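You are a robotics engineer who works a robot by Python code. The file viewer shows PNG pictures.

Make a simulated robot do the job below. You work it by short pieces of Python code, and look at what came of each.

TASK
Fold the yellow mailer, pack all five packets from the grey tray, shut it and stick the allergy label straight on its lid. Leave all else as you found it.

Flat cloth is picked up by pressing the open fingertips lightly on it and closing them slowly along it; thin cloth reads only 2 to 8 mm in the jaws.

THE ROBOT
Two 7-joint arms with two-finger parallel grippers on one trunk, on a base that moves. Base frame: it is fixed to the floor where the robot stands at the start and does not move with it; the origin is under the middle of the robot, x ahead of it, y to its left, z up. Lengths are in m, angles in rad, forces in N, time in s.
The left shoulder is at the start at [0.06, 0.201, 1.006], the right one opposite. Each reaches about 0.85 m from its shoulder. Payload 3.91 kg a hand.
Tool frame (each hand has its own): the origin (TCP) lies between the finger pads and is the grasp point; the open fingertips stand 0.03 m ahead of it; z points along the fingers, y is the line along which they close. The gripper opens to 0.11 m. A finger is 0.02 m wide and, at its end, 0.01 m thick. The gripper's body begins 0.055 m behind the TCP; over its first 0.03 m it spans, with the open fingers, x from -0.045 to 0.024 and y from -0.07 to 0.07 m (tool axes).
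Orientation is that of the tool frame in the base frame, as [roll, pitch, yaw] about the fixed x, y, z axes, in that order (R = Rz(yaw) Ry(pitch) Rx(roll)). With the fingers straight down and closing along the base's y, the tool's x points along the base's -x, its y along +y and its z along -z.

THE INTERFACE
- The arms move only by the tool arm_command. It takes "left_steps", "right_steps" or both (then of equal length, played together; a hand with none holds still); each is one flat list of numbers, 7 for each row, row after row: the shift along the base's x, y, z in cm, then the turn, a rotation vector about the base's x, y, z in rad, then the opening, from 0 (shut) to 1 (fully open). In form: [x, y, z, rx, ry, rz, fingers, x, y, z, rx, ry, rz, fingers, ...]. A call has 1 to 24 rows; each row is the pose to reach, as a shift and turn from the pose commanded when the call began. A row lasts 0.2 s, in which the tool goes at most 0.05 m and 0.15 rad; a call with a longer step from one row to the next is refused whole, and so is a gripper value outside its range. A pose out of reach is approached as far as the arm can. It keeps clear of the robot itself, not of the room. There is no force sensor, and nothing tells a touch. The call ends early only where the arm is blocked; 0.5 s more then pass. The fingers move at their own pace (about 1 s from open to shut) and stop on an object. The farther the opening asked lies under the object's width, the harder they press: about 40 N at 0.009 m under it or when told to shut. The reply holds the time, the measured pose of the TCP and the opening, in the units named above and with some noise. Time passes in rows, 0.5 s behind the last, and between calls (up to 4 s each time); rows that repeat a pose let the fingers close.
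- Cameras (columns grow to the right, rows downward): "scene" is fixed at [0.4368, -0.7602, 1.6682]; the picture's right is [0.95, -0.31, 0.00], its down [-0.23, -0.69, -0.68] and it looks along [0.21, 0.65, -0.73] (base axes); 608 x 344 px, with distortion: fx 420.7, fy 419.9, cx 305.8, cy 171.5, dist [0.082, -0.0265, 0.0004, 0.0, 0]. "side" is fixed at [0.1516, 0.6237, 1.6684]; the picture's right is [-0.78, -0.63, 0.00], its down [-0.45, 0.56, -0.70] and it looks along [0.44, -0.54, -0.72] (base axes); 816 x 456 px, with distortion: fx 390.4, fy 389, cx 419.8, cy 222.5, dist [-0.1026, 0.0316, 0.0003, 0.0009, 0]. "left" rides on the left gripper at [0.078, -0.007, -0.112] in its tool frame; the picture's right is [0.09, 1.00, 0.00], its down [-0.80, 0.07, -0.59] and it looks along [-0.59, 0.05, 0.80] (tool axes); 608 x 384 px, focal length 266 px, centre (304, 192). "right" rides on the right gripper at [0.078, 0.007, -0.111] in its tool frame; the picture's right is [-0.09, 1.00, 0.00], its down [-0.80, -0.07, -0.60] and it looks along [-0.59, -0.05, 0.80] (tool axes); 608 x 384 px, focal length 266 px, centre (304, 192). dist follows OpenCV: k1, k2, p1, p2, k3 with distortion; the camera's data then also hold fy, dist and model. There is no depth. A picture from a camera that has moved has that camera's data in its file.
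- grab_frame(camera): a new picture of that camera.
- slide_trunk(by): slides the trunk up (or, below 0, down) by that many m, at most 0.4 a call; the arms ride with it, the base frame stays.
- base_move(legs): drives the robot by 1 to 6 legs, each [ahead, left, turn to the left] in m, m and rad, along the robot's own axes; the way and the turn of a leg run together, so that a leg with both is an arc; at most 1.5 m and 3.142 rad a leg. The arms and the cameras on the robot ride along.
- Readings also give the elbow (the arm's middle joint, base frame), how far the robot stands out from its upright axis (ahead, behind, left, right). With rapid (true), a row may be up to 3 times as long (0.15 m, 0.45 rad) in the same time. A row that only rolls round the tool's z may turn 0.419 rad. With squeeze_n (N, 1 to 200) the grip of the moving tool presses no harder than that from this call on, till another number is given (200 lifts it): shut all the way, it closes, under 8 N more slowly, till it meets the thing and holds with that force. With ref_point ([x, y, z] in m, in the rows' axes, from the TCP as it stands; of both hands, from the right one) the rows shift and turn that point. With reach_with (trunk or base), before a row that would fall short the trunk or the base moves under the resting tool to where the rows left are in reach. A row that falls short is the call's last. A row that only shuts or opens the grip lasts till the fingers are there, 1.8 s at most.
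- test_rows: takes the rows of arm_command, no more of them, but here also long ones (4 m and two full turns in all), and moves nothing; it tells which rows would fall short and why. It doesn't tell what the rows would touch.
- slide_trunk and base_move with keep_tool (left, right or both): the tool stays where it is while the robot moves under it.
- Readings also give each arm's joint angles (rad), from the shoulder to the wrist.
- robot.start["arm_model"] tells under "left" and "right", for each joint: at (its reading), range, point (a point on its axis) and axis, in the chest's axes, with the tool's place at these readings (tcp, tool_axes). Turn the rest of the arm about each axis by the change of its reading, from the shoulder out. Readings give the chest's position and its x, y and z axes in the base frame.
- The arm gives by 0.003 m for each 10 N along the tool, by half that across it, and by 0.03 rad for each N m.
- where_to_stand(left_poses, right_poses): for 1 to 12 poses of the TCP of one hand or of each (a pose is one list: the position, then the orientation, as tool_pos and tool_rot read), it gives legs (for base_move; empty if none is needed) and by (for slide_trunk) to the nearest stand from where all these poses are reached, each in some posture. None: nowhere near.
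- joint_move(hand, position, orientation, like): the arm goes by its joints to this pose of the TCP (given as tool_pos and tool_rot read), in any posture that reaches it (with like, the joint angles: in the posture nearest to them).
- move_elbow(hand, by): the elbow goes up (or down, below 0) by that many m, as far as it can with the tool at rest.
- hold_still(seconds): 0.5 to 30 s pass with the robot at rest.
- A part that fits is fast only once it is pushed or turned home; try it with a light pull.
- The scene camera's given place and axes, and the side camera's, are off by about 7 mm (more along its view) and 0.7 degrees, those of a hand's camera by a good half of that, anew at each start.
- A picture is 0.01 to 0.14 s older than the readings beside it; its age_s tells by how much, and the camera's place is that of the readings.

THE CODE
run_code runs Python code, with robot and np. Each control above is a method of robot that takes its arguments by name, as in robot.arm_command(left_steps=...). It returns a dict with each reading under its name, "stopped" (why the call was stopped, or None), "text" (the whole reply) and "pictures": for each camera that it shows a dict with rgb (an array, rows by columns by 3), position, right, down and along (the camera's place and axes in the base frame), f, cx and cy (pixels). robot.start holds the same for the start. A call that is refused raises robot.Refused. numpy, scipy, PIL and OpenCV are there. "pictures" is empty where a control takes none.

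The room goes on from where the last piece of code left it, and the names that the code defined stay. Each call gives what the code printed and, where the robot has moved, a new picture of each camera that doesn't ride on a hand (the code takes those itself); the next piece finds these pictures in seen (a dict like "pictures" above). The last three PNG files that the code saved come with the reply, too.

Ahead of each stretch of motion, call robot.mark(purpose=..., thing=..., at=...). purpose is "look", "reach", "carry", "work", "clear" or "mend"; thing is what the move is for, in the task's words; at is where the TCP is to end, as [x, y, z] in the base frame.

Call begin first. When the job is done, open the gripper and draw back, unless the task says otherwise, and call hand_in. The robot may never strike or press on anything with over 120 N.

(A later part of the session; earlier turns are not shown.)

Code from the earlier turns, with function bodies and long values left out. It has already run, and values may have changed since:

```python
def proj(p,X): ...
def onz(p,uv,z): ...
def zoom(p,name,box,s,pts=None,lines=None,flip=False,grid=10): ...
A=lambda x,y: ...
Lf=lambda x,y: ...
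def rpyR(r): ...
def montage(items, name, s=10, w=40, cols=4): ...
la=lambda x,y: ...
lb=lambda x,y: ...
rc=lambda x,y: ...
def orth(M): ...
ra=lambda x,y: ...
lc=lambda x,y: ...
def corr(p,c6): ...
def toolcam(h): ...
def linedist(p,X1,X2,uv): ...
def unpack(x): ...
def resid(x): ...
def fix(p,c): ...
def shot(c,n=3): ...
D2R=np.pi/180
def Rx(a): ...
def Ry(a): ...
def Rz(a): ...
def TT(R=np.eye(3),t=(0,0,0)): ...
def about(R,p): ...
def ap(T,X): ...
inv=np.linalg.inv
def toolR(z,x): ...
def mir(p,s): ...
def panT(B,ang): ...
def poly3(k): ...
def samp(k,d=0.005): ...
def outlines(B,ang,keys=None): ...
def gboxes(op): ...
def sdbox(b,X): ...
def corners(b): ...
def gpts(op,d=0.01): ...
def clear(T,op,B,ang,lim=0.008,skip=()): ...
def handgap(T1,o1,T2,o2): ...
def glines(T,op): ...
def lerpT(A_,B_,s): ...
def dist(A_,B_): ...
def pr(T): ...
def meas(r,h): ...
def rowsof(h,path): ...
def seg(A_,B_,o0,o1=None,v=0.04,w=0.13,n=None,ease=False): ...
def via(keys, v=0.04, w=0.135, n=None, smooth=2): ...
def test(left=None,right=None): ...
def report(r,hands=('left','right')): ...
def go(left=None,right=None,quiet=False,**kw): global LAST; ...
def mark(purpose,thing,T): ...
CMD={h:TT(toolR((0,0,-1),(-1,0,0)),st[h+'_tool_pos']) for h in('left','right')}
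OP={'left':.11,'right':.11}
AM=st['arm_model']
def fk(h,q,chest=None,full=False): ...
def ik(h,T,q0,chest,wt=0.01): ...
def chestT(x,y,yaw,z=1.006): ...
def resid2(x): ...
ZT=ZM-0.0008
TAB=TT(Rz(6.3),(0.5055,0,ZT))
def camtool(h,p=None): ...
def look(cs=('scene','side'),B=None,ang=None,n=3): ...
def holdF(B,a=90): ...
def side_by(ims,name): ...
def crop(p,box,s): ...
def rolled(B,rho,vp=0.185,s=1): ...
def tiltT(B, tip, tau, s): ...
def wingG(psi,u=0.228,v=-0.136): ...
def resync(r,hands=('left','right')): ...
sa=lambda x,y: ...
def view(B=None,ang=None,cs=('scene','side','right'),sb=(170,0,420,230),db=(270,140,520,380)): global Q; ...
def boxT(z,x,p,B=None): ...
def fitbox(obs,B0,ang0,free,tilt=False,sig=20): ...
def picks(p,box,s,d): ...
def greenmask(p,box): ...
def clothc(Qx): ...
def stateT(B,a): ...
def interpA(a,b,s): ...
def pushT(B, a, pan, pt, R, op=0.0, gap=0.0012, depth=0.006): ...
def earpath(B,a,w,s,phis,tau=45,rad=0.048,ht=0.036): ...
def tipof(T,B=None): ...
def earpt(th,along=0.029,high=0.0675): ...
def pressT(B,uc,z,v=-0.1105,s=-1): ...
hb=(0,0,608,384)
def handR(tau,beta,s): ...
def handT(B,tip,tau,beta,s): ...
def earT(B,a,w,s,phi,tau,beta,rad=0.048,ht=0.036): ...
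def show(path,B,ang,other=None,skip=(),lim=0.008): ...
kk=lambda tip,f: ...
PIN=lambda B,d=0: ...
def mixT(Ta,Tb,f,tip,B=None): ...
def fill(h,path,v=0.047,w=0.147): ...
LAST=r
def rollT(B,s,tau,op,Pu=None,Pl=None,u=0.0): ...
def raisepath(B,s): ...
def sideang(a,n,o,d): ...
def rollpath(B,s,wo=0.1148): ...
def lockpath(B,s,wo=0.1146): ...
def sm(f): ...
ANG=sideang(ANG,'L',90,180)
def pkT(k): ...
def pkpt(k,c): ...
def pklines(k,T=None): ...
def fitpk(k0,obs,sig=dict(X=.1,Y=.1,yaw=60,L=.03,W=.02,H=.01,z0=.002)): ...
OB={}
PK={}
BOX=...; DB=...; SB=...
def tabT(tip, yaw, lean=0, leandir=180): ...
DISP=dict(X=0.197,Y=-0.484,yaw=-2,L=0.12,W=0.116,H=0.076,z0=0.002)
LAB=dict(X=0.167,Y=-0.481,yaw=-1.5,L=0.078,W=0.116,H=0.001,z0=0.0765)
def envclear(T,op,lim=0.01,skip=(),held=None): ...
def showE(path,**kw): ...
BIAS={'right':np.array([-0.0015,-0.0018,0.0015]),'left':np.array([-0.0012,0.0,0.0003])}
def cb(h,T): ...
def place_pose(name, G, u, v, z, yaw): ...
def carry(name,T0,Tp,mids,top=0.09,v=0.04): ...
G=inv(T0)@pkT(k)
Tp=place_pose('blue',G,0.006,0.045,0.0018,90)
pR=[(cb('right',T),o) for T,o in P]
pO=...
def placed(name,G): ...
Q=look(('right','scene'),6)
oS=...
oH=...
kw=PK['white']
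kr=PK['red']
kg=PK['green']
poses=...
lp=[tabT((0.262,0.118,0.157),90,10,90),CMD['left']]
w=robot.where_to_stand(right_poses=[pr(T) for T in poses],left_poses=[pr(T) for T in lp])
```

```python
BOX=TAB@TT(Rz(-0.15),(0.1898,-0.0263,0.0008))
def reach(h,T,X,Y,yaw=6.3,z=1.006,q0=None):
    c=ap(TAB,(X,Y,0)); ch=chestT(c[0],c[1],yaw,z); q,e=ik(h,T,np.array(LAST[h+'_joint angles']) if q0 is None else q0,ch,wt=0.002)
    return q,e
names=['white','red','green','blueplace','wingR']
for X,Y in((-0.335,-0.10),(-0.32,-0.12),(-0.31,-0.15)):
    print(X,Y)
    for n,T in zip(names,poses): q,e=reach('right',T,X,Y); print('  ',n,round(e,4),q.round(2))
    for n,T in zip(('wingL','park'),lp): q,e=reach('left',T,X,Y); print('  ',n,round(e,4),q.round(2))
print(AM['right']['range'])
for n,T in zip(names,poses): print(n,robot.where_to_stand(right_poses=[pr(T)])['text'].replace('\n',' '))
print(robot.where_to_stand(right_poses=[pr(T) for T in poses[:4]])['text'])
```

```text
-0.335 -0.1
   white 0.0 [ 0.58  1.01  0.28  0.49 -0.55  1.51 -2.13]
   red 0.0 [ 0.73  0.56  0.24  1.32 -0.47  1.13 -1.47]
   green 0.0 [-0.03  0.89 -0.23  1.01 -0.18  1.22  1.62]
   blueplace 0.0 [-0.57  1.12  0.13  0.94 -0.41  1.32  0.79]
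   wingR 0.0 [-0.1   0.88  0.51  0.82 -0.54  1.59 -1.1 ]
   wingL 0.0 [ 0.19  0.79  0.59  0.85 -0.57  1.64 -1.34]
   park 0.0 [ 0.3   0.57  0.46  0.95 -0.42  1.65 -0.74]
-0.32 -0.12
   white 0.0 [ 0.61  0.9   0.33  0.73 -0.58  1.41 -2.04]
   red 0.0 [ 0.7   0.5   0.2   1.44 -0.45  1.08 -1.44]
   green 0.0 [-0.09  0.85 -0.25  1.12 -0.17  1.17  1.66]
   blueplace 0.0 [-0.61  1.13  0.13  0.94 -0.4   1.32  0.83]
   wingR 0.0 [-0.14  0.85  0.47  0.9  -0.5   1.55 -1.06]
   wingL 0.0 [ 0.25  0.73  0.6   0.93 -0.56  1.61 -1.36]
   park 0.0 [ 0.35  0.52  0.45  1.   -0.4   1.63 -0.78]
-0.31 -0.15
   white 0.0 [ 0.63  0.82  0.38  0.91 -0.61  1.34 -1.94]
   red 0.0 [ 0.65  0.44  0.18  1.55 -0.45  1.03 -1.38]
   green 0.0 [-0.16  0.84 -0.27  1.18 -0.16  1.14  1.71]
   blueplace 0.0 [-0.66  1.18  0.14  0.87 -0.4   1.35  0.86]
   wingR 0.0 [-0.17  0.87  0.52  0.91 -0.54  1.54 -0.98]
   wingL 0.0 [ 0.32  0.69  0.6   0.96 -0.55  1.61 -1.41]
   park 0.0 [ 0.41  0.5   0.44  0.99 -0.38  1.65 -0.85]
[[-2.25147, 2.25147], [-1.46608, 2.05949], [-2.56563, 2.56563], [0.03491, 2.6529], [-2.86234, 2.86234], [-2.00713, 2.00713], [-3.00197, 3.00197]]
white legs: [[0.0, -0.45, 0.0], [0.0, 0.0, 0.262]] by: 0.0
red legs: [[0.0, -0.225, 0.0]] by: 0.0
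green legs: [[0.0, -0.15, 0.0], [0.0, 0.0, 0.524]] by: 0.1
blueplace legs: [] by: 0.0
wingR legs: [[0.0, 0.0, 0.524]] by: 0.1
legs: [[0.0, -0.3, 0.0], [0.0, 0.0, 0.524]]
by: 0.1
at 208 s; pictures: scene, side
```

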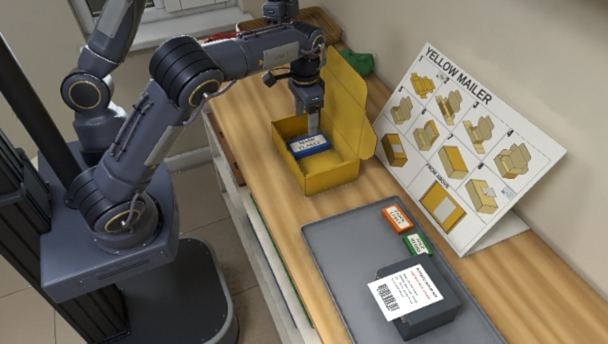

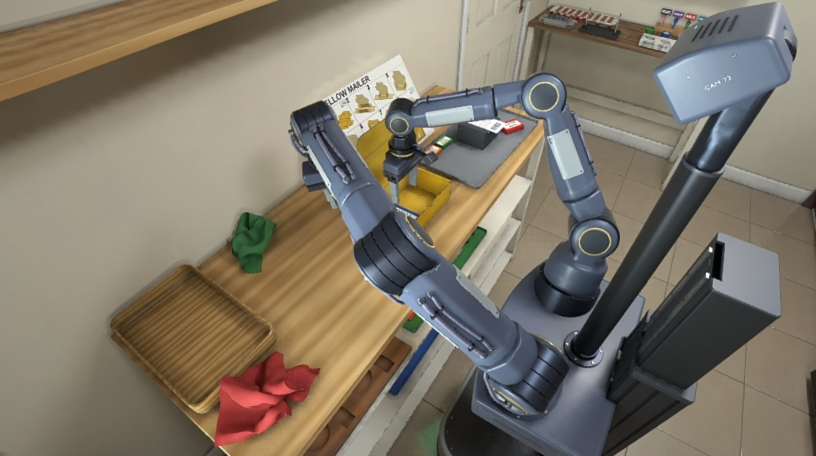

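```python
import inspect
Q=look(('scene','side','right','left'))
zoom(Q['scene'],'a.png',(0,0,608,344),2.5)
zoom(Q['side'],'b.png',(0,0,816,456),2)
zoom(Q['right'],'c.png',(0,0,608,384),2.5)
print(PK); print(DISP,LAB); print(BIAS)
for h in ('left','right'): print(h,tipof(CMD[h],TAB),OP[h]); 
print({k:v for k,v in LAST.items() if k not in('pictures','text')})
print(LAST['text'])
```

```text
{'blue': {'X': np.float64(0.19489198636306387), 'Y': np.float64(0.016114876180888214), 'yaw': np.float64(89.82777304589028), 'L': np.float64(0.1089348245400843), 'W': np.float64(0.05724535988268357), 'H': np.float64(0.01915731784557827), 'z0': 0.0016}, 'orange': {'X': np.float64(0.27769774673206316), 'Y': np.float64(-0.29733347081772227), 'yaw': np.float64(0.3314827858690307), 'L': np.float64(0.06898111098886435), 'W': np.float64(0.040378249762680306), 'H': np.float64(0.01658355054566147), 'z0': np.float64(0.0045401017731257895)}, 'green': {'X': np.float64(0.27938083646708556), 'Y': np.float64(-0.3784816057991917), 'yaw': np.float64(-5.592955657694442), 'L': np.float64(0.059682351215421425), 'W': np.float64(0.03901969148254979), 'H': np.float64(0.015533319779305818), 'z0': np.float64(0.00273621546170241)}, 'red': {'X': np.float64(0.12031138299954543), 'Y': np.float64(-0.6119957779411807), 'yaw': np.float64(-26.807186343778636), 'L': np.float64(0.08435982688445418), 'W': np.float64(0.053318651038707046), 'H': np.float64(0.01923228128354859), 'z0': np.float64(0.0029874740977117805)}, 'white': {'X': np.float64(0.24240352237869822), 'Y': np.float64(-0.6472427509229114), 'yaw': np.float64(5.7329066410853775), 'L': np.float64(0.06944409027069816), 'W': np.float64(0.049299870914232435), 'H': np.float64(0.017786838761619114), 'z0': np.float64(0.0029928599966714594)}}
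{'X': 0.197, 'Y': -0.484, 'yaw': -2, 'L': 0.12, 'W': 0.116, 'H': 0.076, 'z0': 0.002} {'X': 0.167, 'Y': -0.481, 'yaw': -1.5, 'L': 0.078, 'W': 0.116, 'H': 0.001, 'z0': 0.0765}
{'right': array([-0.0015, -0.0018,  0.0015]), 'left': array([-0.0012,  0.    ,  0.0003])}
left [0.215 0.2   0.2  ] 0.028
right [0.1841 0.0056 0.1008] 0.073
{'stopped': None, 't': 207.7, 'left_tool_pos': [0.6946, 0.2308, 1.089], 'left_tool_rot': [-3.036, 0.137, 2.474], 'left_opening': 0.0281, 'left_joint angles': [-0.106, 0.731, 0.48, 0.929, -0.483, 1.602, -0.305], 'left_elbow': [0.3933, 0.3706, 1.2506], 'right_tool_pos': [0.686, 0.0248, 0.9919], 'right_tool_rot': [-3.127, 0.001, -3.033], 'right_opening': 0.0728, 'right_joint angles': [-0.237, 0.668, 0.12, 1.29, -0.429, 1.333, 0.473], 'right_elbow': [0.4311, -0.1387, 1.2725], "right joints allow a turn about the tool's z of": [3.316, -3.84], 'trunk travel left (down, up)': [-0.45, 0.14], 'robot x, y, heading': [0.1406, 0.0774, 0.109], 'stands out': [0.623, 0.287, 0.346, 0.319], 'chest position': [0.142, 0.0775, 1.0055], 'chest axes': [[0.9939, 0.1099, -0.0025], [-0.11, 0.9939, -0.0001], [0.0025, 0.0003, 1.0]]}
t: 207.7
left_tool_pos: [0.6946, 0.2308, 1.089]
left_tool_rot: [-3.036, 0.137, 2.474]
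left_opening: 0.0281
left_joint angles: [-0.106, 0.731, 0.48, 0.929, -0.483, 1.602, -0.305]
left_elbow: [0.3933, 0.3706, 1.2506]
right_tool_pos: [0.686, 0.0248, 0.9919]
right_tool_rot: [-3.127, 0.001, -3.033]
right_opening: 0.0728
right_joint angles: [-0.237, 0.668, 0.12, 1.29, -0.429, 1.333, 0.473]
right_elbow: [0.4311, -0.1387, 1.2725]
right joints allow a turn about the tool's z of: [3.316, -3.84]
trunk travel left (down, up): [-0.45, 0.14]
robot x, y, heading: [0.1406, 0.0774, 0.109]
stands out: [0.623, 0.287, 0.346, 0.319]
chest position: [0.142, 0.0775, 1.0055]
chest axes: [[0.9939, 0.1099, -0.0025], [-0.11, 0.9939, -0.0001], [0.0025, 0.0003, 1.0]]
at 208 s; pictures: a.png, b.png, c.png
```

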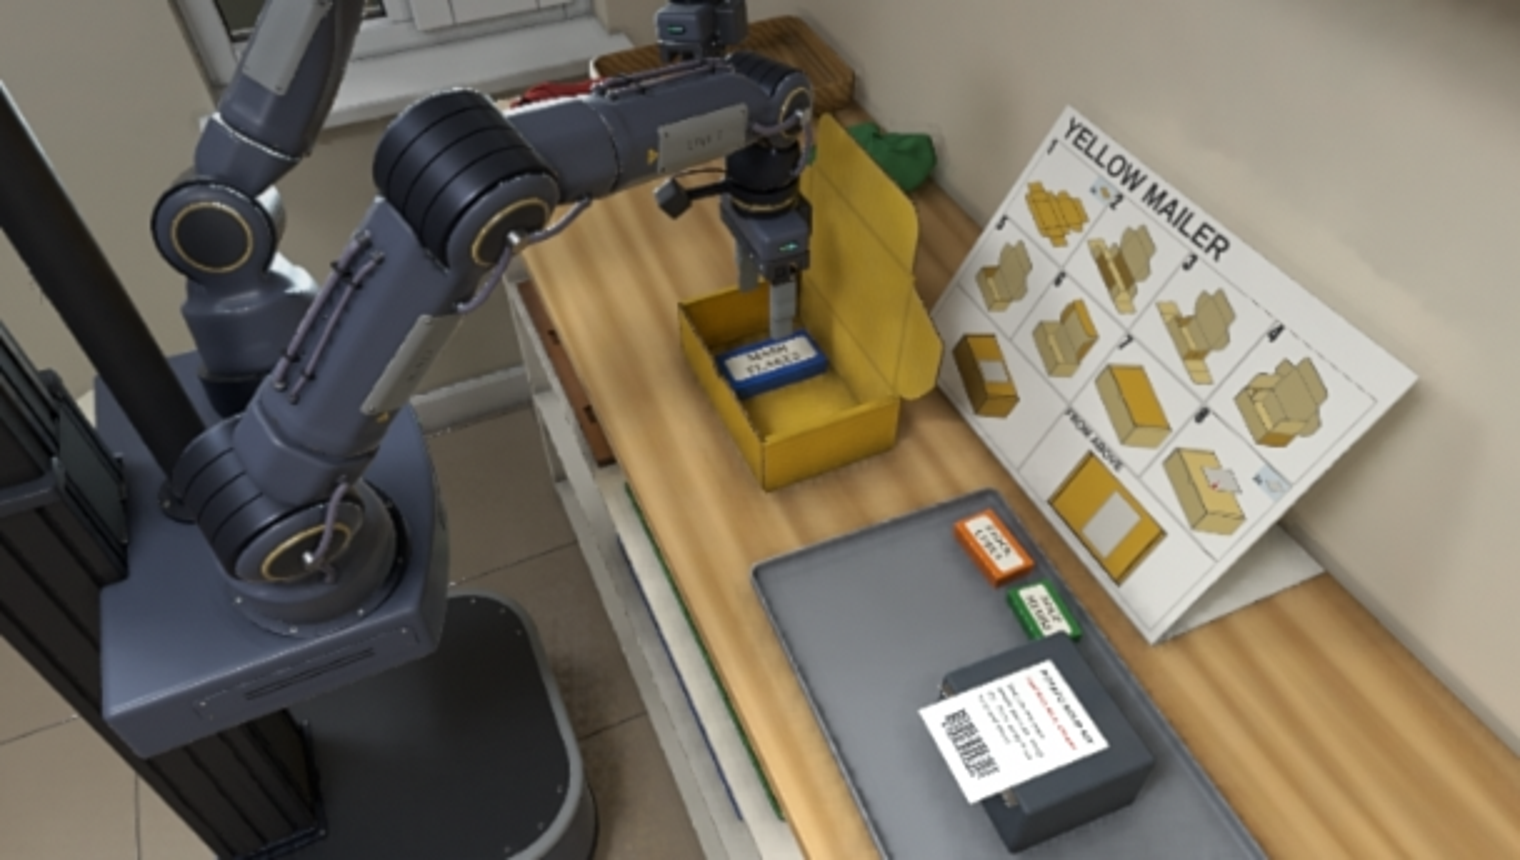

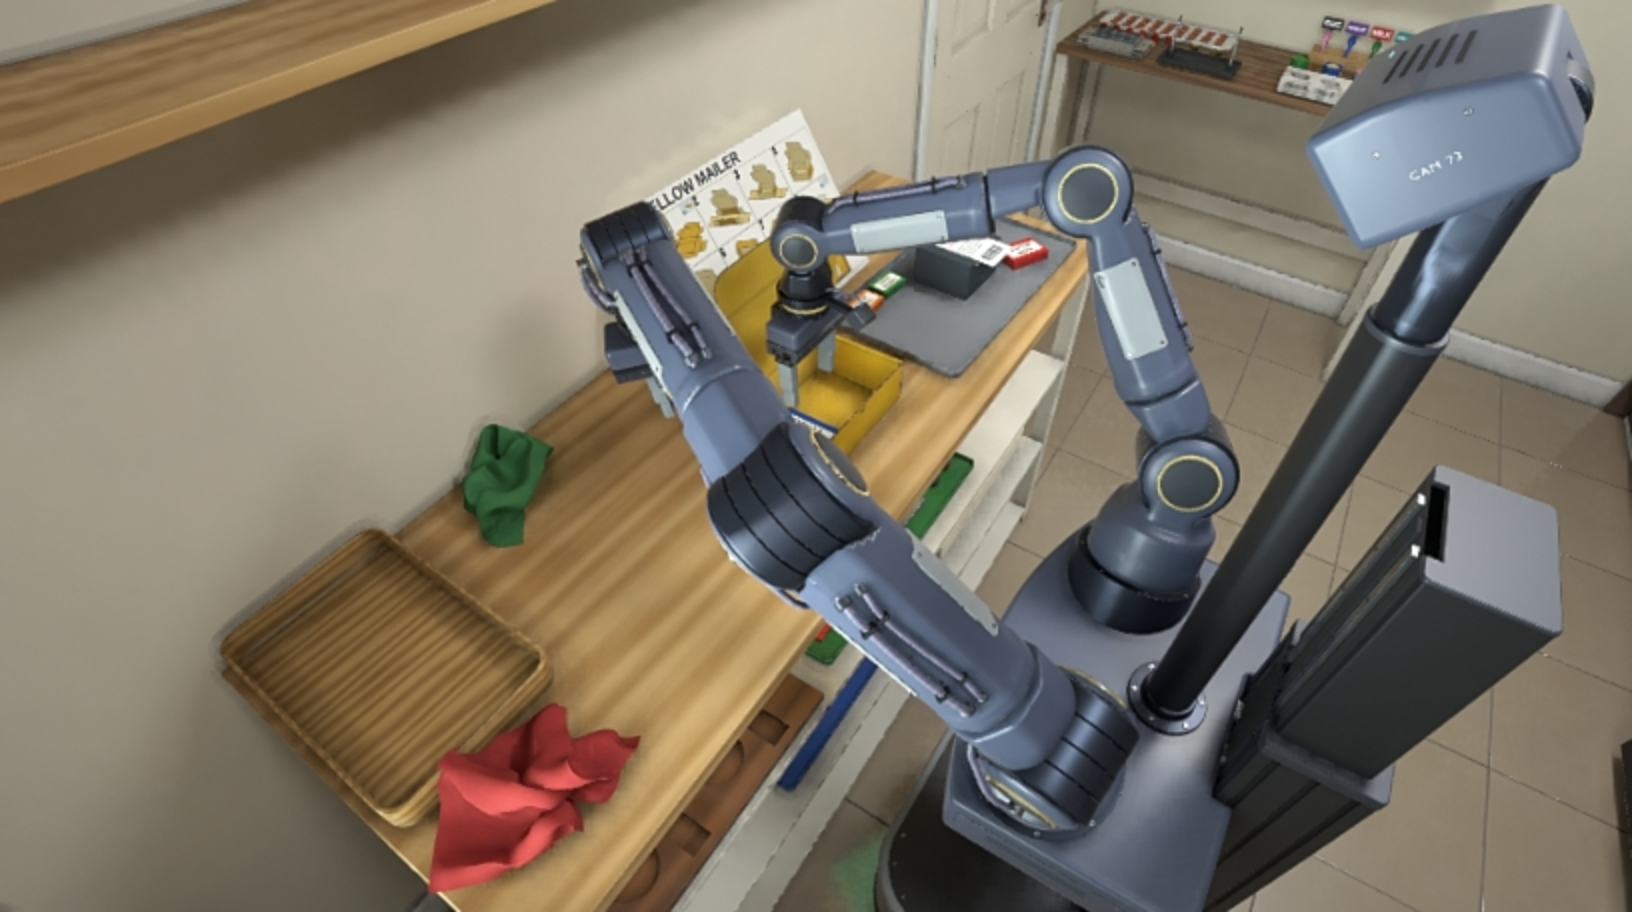

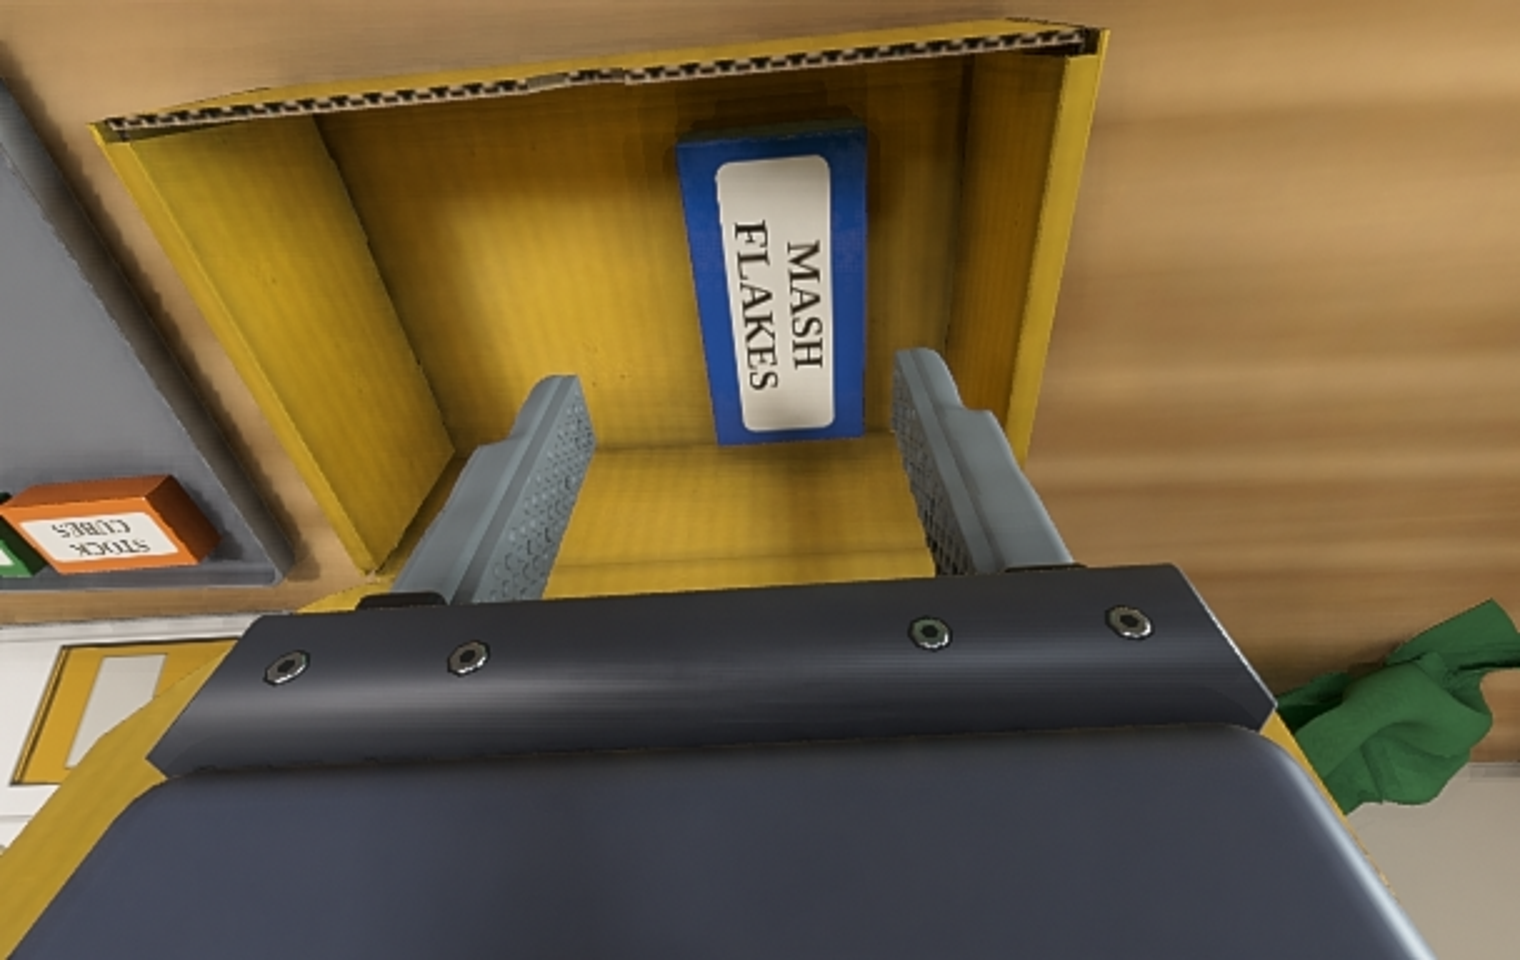

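```python
def ride(legs,T,op,n=8):
    P=np.zeros(2)
    for a,l,_ in legs:
        for f in np.linspace(0,1,n+1)[1:]:
            d=P+np.array([a,l])*f
            Tn=TT(t=TAB[:3,:3]@np.array([d[0],d[1],0]))@T
            print(tipof(Tn,TAB),envclear(Tn,op,lim=0.025))
        P+=np.array([a,l])
ride([[0.0,-0.17,0],[0.035,-0.08,0]],CMD['right'],OP['right'],5)
k=PK['green']
Tg=tabT((k['X'],k['Y'],0.0085),90+k['yaw'],0)
print(envclear(Tg,0.059,lim=0.03,skip=('green',)))
Tg2=tabT((k['X'],k['Y'],0.0085),90+k['yaw'],8,100)
print(envclear(Tg2,0.059,lim=0.03,skip=('green',)))
for X,Y in [(-0.355,-0.13),(-0.32,-0.13)]:
    print(X,Y)
    for n,T in [('green',Tg),('white',tabT((0.242,-0.647,0.0085),-84,0)),('red',tabT((0.12,-0.612,0.0085),-117,0)),('box',tabT((0.19,0.016,0.03),90,0)),('boxup',tabT((0.19,0.016,0.13),90,0))]:
        q,e=reach('right',T,X,Y); print(n,q.round(2),e)
```

```text
[ 0.1841 -0.0284  0.1008] {}
[ 0.1841 -0.0624  0.1008] {}
[ 0.1841 -0.0964  0.1008] {}
[ 0.1841 -0.1304  0.1008] {}
[ 0.1841 -0.1644  0.1008] {}
[ 0.1911 -0.1804  0.1008] {}
[ 0.1981 -0.1964  0.1008] {'pod:wingR': 24.5}
[ 0.2051 -0.2124  0.1008] {'pod:wingR': 19.9}
[ 0.2121 -0.2284  0.1008] {'pod:wingR': 19.0}
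[ 0.2191 -0.2444  0.1008] {'body:wingR': 23.3, 'pod:wingR': 24.8}
{'disp': 29.1, 'table': 8.5}
{'table': 5.7}
-0.355 -0.13
green [-0.06  0.96 -0.2   0.9  -0.2   1.27  1.68] 6.205594241670332e-06
white [ 0.52  1.03  0.27  0.48 -0.56  1.51 -2.07] 2.728824133010828e-05
red [ 0.66  0.57  0.24  1.33 -0.49  1.13 -1.38] 1.2159117134565722e-05
box [-0.68  1.24 -0.11  0.72 -0.18  1.4   2.26] 4.111853801288592e-05
boxup [-0.69  1.23 -0.01  0.42 -0.26  1.71  2.25] 2.044640280662584e-05
-0.32 -0.13
green [-0.15  0.86 -0.34  1.12 -0.1   1.16  1.64] 0.00011234283577087636
white [ 0.63  0.89  0.39  0.78 -0.63  1.4  -2.  ] 5.589101796083314e-05
red [ 0.69  0.48  0.21  1.47 -0.46  1.07 -1.42] 1.3481891238049202e-05
box [-0.8   1.16 -0.28  0.93 -0.02  1.29  2.24] 0.00011791183954200082
boxup [-0.78  1.09 -0.17  0.71 -0.12  1.57  2.27] 0.0001355930411775983
at 208 s; pictures: none, as the robot has not moved
```

```python
mark('reach','green packet',TT(t=TAB[:3,:3]@np.array([0.035,-0.25,0]))@CMD['right'])
r=robot.base_move(legs=[[0.0,-0.17,0],[0.035,-0.08,0]],keep_tool='left'); LAST=r
print(r['text'])
resync(r,('right',))
print(ap(inv(TAB),(r['robot x, y, heading'][0],r['robot x, y, heading'][1],0)))
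for h in ('left','right'): print(h,tipof(CMD[h],TAB),tipof(meas(r,h),TAB))
Q=look(('scene','side','right'))
L=[l for k in PK.values() for l in pklines(k)]
zoom(Q['right'],'c.png',(0,0,608,384),2.5,lines=[l for l in L if (((l-Q['right']['position'])@Q['right']['along'])>0.01).all()])
```

```text
t: 213.9
left_tool_pos: [0.694, 0.2298, 1.0891]
left_tool_rot: [-3.036, 0.137, 2.475]
left_opening: 0.0281
left_joint angles: [0.396, 0.524, 0.473, 0.977, -0.412, 1.658, -0.815]
left_elbow: [0.3782, 0.2171, 1.2598]
right_tool_pos: [0.7486, -0.2207, 0.9922]
right_tool_rot: [-3.128, -0.001, -3.033]
right_opening: 0.0728
right_joint angles: [-0.236, 0.668, 0.12, 1.292, -0.429, 1.333, 0.471]
right_elbow: [0.4894, -0.3822, 1.2727]
trunk travel left (down, up): [-0.451, 0.139]
robot x, y, heading: [0.2018, -0.176, 0.11]
stands out: [0.589, 0.287, 0.438, 0.318]
chest position: [0.2054, -0.1688, 1.0063]
chest axes: [[0.9938, 0.1115, -0.0022], [-0.1115, 0.9938, -0.0007], [0.0021, 0.001, 1.0]]
right shift mm [  60.4 -247.3    0.9] deg [-0.34 -0.05 -0.05]
[-0.3212 -0.1416 -0.8593]
left [0.215 0.2   0.2  ] [0.2133 0.2026 0.2002]
right [ 0.217  -0.247   0.1016] [ 0.2174 -0.2465  0.1029]
at 214 s; pictures: scene, side, c.png
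```

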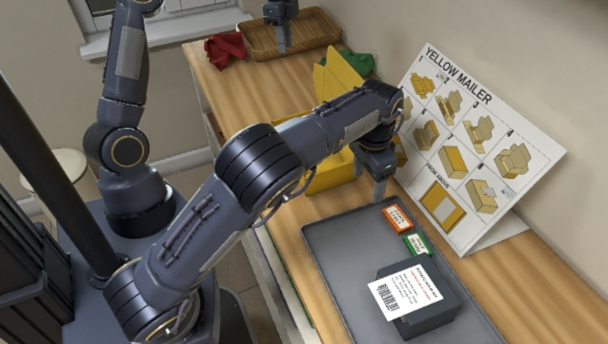

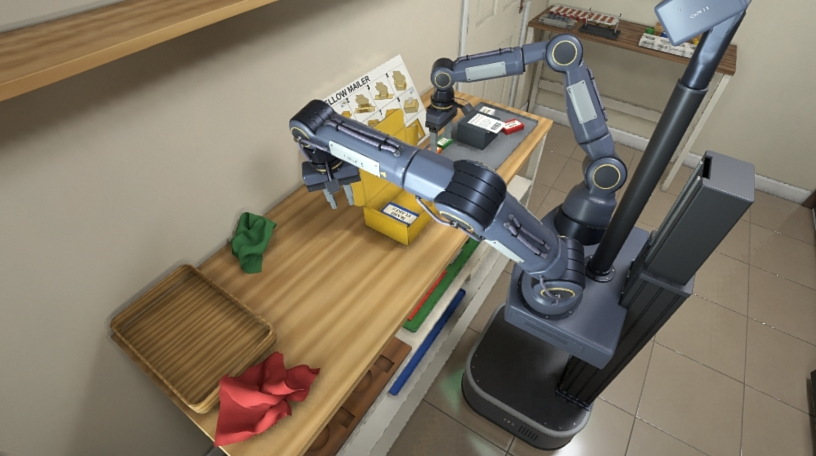

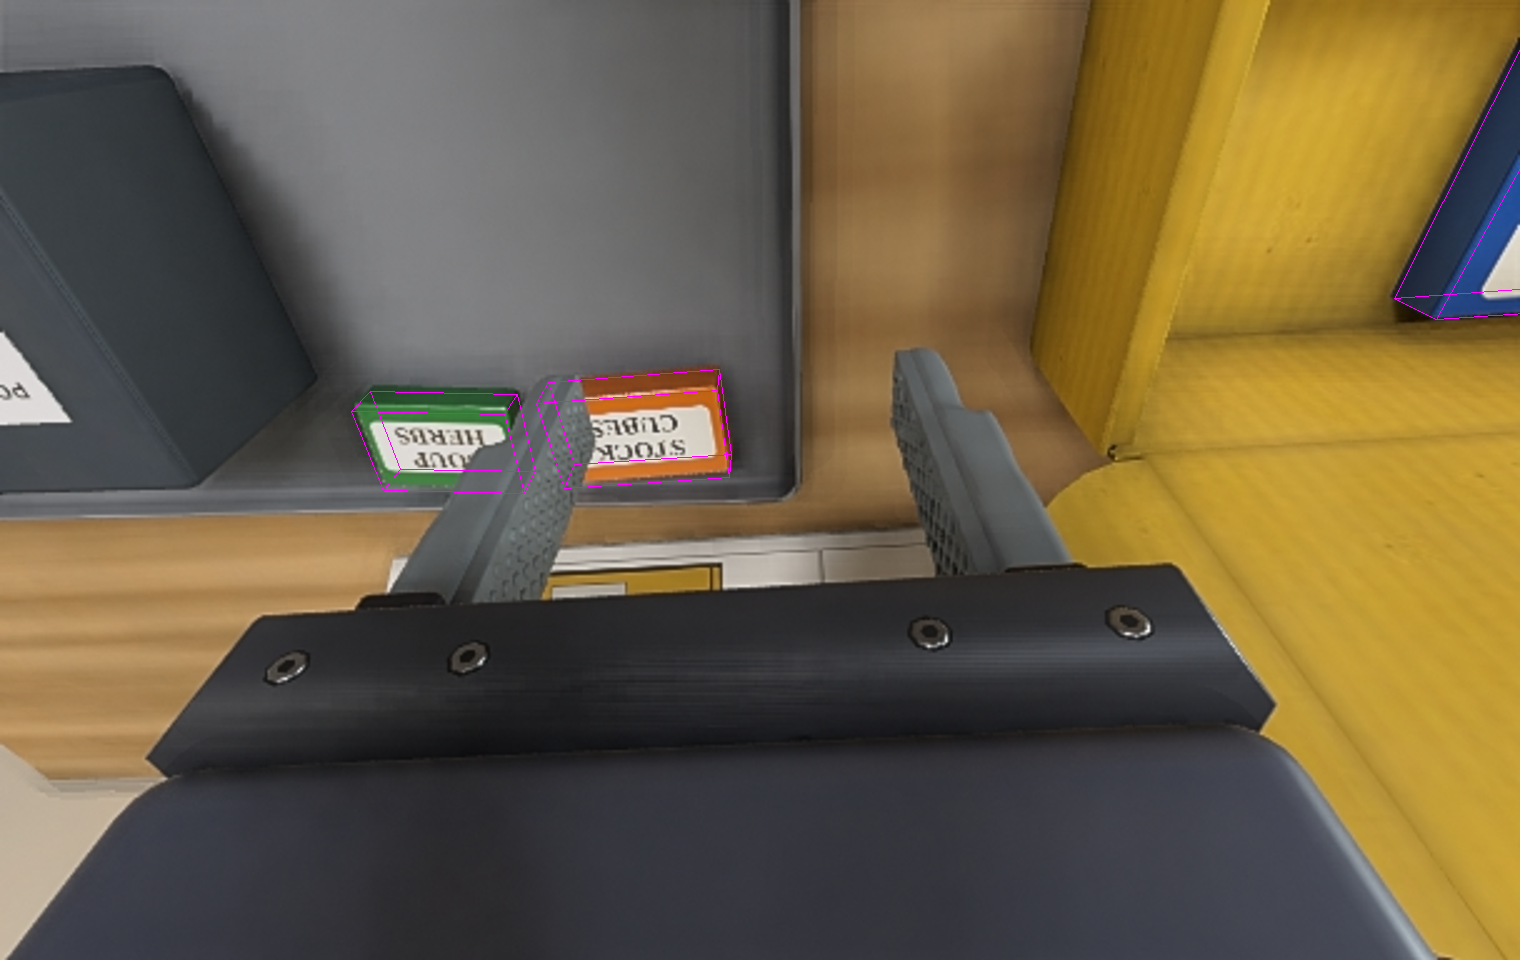

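```python
Qg=Q['right']
zoom(Qg,'a.png',(130,135,310,210),8)
zoom(Qg,'b.png',(130,135,310,210),8,lines=pklines(PK['green'])+pklines(PK['orange']))
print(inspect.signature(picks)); print([(c,np.round(uv,1)) for p,c,uv in OB['green']])
for c in [(a,b,z) for a in(-1,1) for b in (-1,1) for z in (0,1)]: print(c,((proj(Qg,pkpt(PK['green'],c))[0]-(130,135))*8).round())
```

```text
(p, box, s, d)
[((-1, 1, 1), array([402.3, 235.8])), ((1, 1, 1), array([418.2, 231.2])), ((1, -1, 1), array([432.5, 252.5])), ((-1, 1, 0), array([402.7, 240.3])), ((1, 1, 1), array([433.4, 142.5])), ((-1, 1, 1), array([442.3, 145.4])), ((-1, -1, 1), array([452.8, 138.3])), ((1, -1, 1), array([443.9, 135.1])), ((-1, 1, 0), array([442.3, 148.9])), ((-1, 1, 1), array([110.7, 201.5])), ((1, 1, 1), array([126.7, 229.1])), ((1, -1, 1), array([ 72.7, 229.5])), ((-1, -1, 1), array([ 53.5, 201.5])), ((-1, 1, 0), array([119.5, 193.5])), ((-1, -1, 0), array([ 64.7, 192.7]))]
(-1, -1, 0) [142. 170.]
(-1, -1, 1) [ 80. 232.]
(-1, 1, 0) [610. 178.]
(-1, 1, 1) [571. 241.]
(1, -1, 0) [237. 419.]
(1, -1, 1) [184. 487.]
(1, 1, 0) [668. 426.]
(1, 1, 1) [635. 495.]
at 214 s; pictures: a.png, b.png
```

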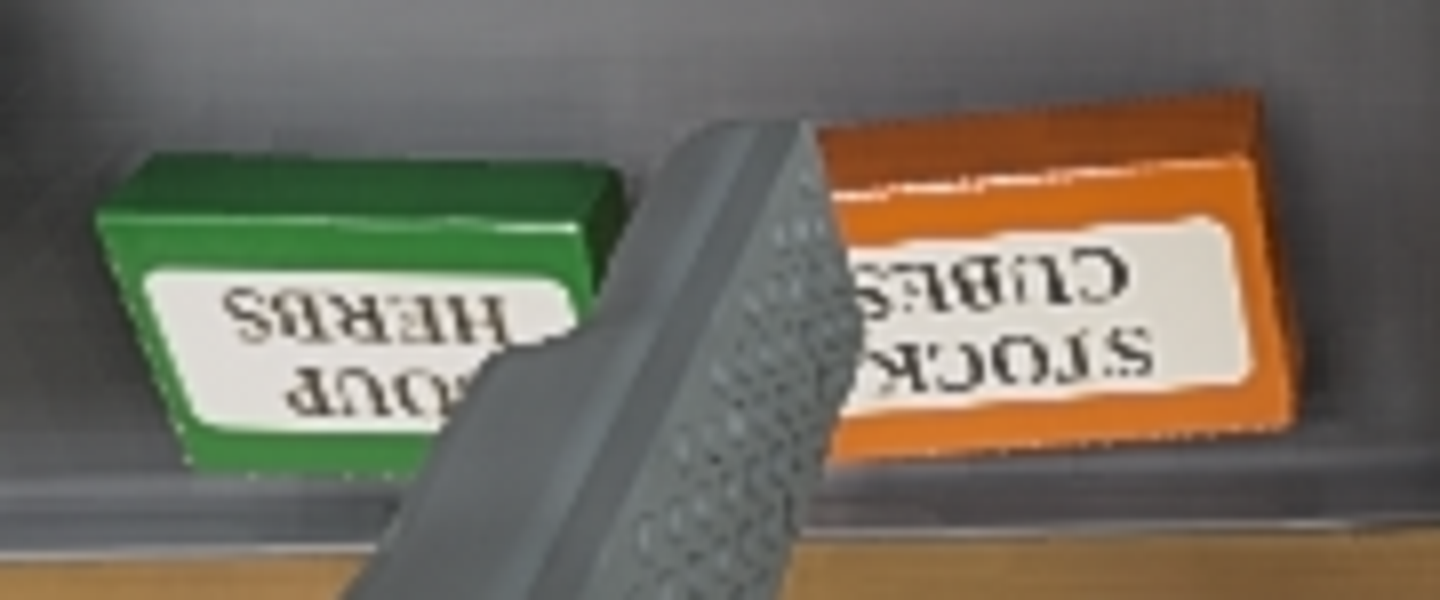

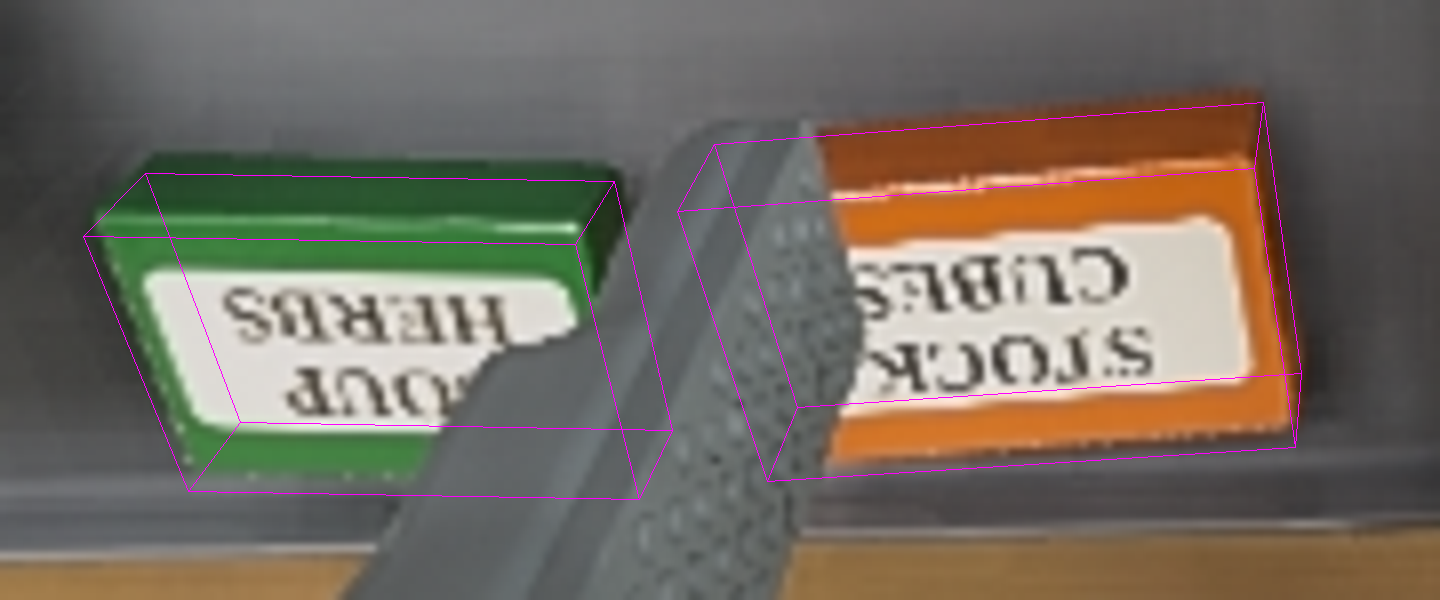

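```python
PK['green']['X']=0.278; PK['orange']['X']=0.2765
k=PK['green']; yg=90+k['yaw']
Tg=tabT((k['X'],k['Y'],0.0085),yg,0)
up=lambda T,dz: TT(t=(0,0,dz))@T
keys=[(CMD['right'],OP['right']),(tabT((0.24,-0.31,0.10),140,0),0.06),(cb('right',tabT((0.272,-0.37,0.07),yg+6,0)),0.05),(cb('right',up(Tg,0.028)),0.05)]
P=fill('right',via(keys,v=0.04,w=0.14,smooth=1))
showE(P,lim=0.02); print(test(right=P))
```

```text
[ 0.2216 -0.2597  0.1013] 0.07 {}
[ 0.2262 -0.2723  0.101 ] 0.068 {}
[ 0.2308 -0.2849  0.1007] 0.065 {}
[ 0.2354 -0.2975  0.1003] 0.063 {}
[ 0.2402 -0.3097  0.0993] 0.06 {}
[ 0.2455 -0.3195  0.0949] 0.058 {}
[ 0.2509 -0.329   0.0898] 0.057 {}
[ 0.2564 -0.3384  0.0847] 0.055 {}
[ 0.2618 -0.3478  0.0796] 0.054 {}
[ 0.2672 -0.3572  0.0745] 0.052 {}
[ 0.2728 -0.3667  0.0676] 0.05 {}
[ 0.2797 -0.3769  0.035 ] 0.05 {'green': 17.2}
every row is in reach
at 214 s; pictures: scene, side
```

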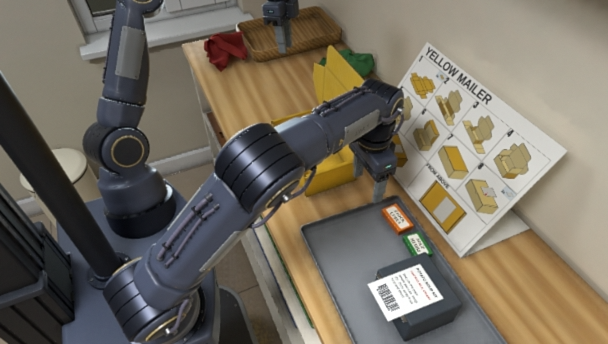

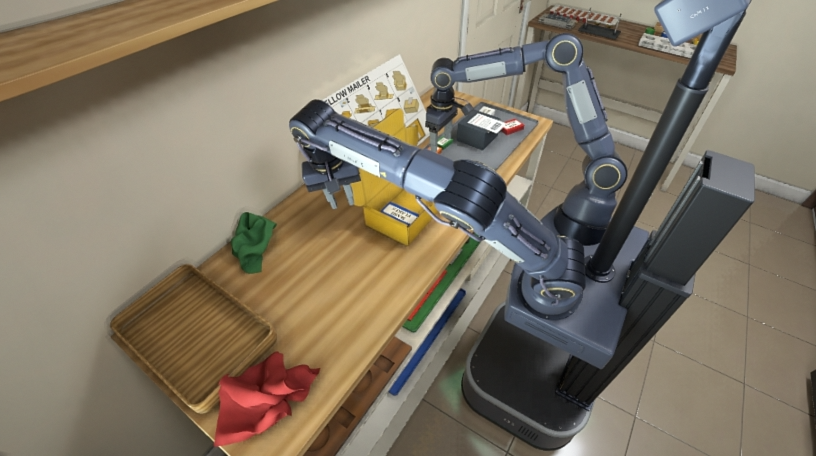

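```python
mark('reach','green packet',Tg)
r=go(right=P)
Q=look(('right','scene'))
zoom(Q['right'],'a.png',(150,60,450,300),5,lines=pklines(PK['green']))
zoom(Q['right'],'b.png',(0,0,608,384),2.5)
print(tipof(meas(r,'right'),TAB),tipof(camtool('right'),TAB))
```

```text
TEXT: right joints allow a turn about the tool's z of: [1.745, -5.061]
right pos [ 0.8247 -0.3446  0.926 ] err mm [-0.2 -0.7  1.7] deg [-0.35  0.14 -0.01] open 0.0517 q [-0.14  0.81 -0.26  1.11 -0.18  1.23  1.69]
t 217.2 stopped None chest [0.2056, -0.169, 1.0063]
[ 0.2794 -0.3777  0.0367] [ 0.2788 -0.3774  0.0367]
at 217 s; pictures: scene, side, a.png, b.png
```

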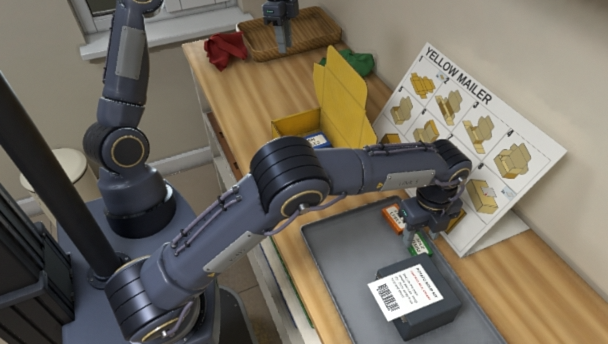

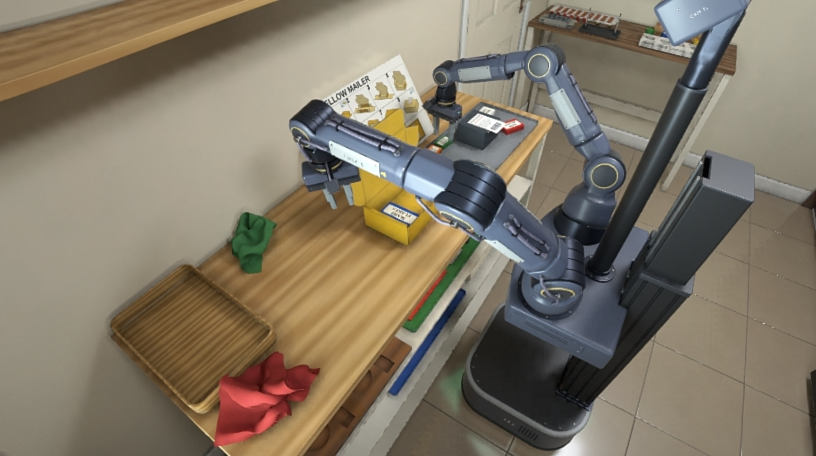

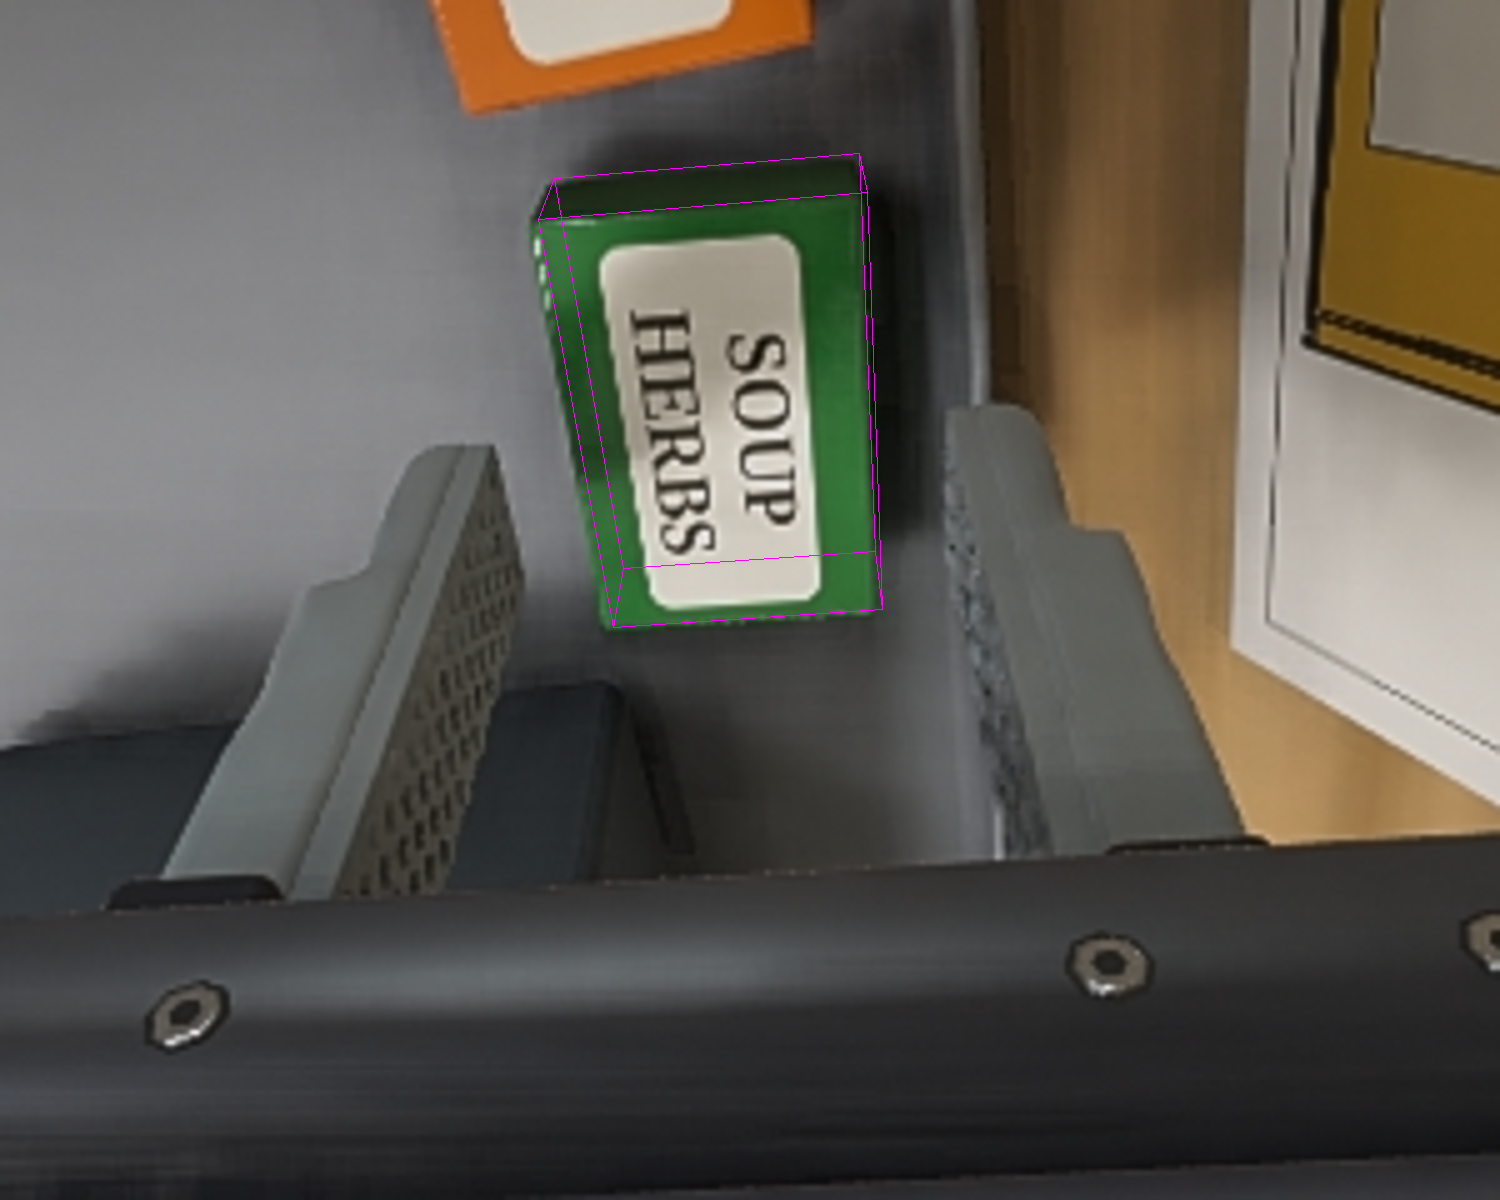

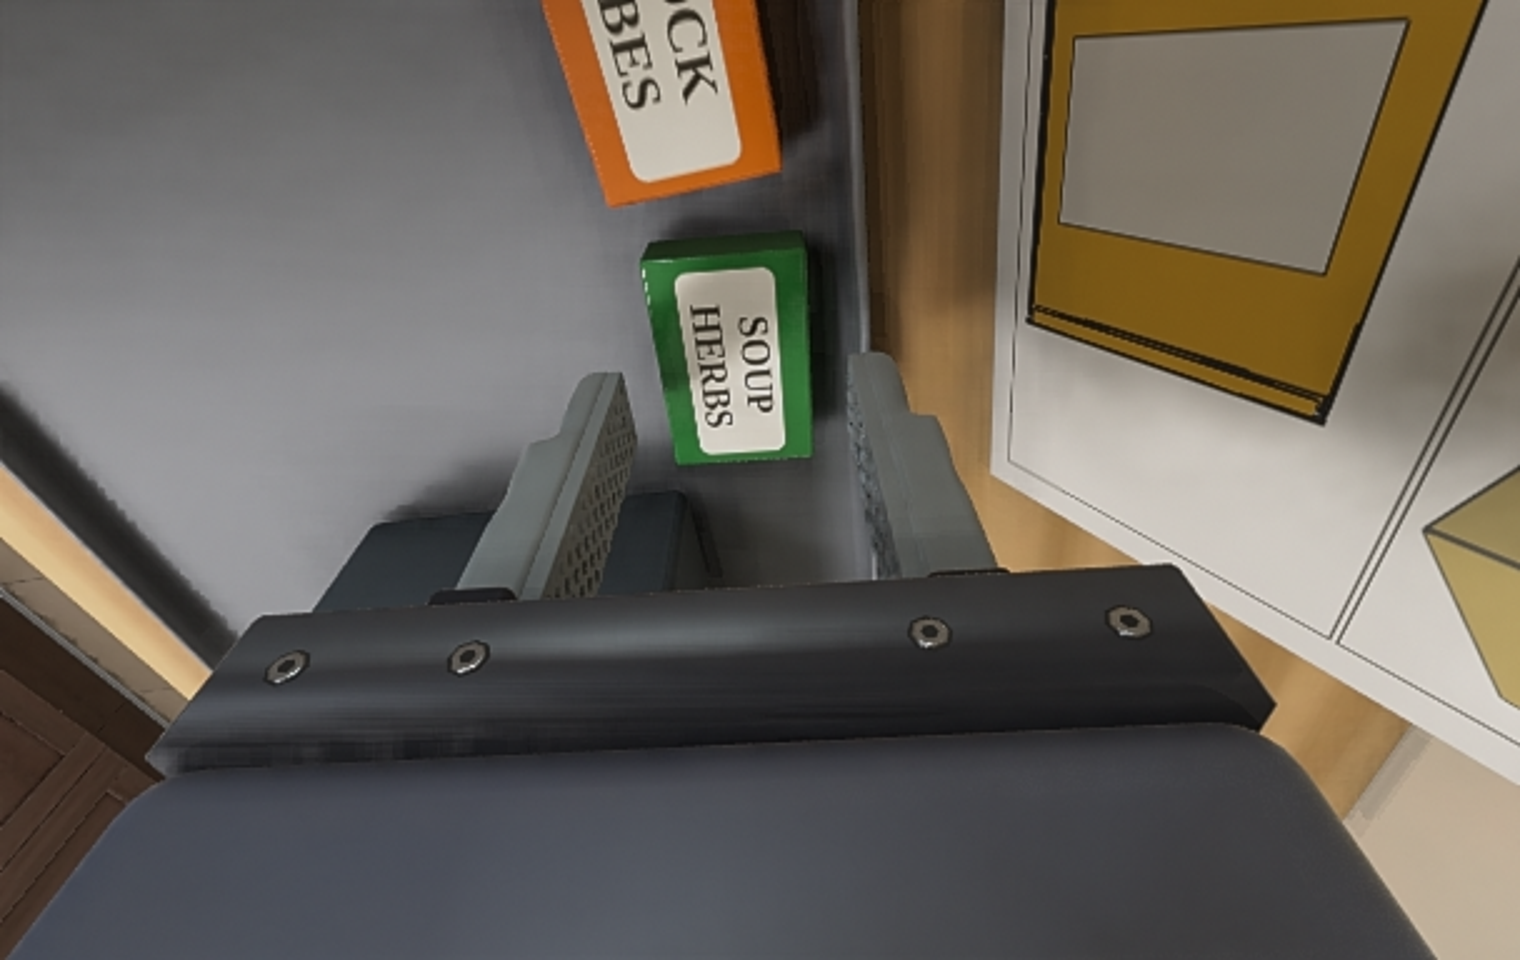

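```python
Qcard=Q['right']
p=Q['right']
for (x,y,z) in [(950,300,0.003),(965,300,0.012),(985,300,0.012),(870,300,0.0183),(550,300,0.0183)]:
    print((x,y,z),ap(inv(TAB),onz(p,np.array([150+x/5,60+y/5]),ZT+z)).round(4))
Tg=tabT((0.2752,-0.378,0.0095),yg,0)
kk=dict(PK['green']); kk['X']=0.2752
G=inv(Tg)@pkT(kk)
Tp=place_pose('green',G,-0.008,0.042,0.0212,0)
print(tipof(Tp,BOX),tipof(Tp,TAB))
Pc=carry('green',Tg,Tp,[tabT((0.215,-0.345,0.095),87,0),tabT((0.183,-0.24,0.108),90,0),tabT((0.18,-0.09,0.108),90,0)],top=0.07)
showE(Pc,skip=('green',),held=(kk,G),lim=0.02)
print([round(handgap(T,0.039,CMD['left'],OP['left']),3) for T,o in Pc])
```

```text
(950, 300, 0.003) [ 0.31   -0.3723  0.003 ]
(965, 300, 0.012) [ 0.3112 -0.3688  0.012 ]
(985, 300, 0.012) [ 0.3138 -0.3693  0.012 ]
(870, 300, 0.0183) [ 0.2992 -0.3641  0.0183]
(550, 300, 0.0183) [ 0.2604 -0.3571  0.0183]
[-0.008   0.0425  0.028 ] [0.1819 0.0162 0.0288]
[ 0.272  -0.3763  0.0466] 0.0 {}
[ 0.2472 -0.3626  0.0707] 0.0 {}
[ 0.2204 -0.3458  0.0907] 0.0 {}
[ 0.2053 -0.313   0.099 ] 0.0 {}
[ 0.1944 -0.2773  0.1034] 0.0 {}
[ 0.1847 -0.2412  0.1073] 0.0 {}
[ 0.1823 -0.2038  0.108 ] 0.0 {}
[ 0.1815 -0.1662  0.108 ] 0.0 {}
[ 0.1808 -0.1286  0.108 ] 0.0 {}
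[ 0.1802 -0.091   0.1076] 0.0 {}
[ 0.1806 -0.0536  0.1048] 0.0 {}
[ 0.1813 -0.0161  0.1016] 0.0 {}
[0.1818 0.0149 0.0863] 0.0 {}
[0.1819 0.0162 0.0488] 0.0 {}
[0.1819 0.0162 0.0358] 0 {'blue': 15.0, 'held:blue': 8.2}
[0.1819 0.0162 0.0288] 0 {'blue': 8.0, 'held:blue': 1.2}
[np.float64(0.436), np.float64(0.417), np.float64(0.397), np.float64(0.364), np.float64(0.329), np.float64(0.293), np.float64(0.256), np.float64(0.218), np.float64(0.181), np.float64(0.143), np.float64(0.107), np.float64(0.071), np.float64(0.049), np.float64(0.052), np.float64(0.052), np.float64(0.053)]
at 217 s; pictures: none, as the robot has not moved
```

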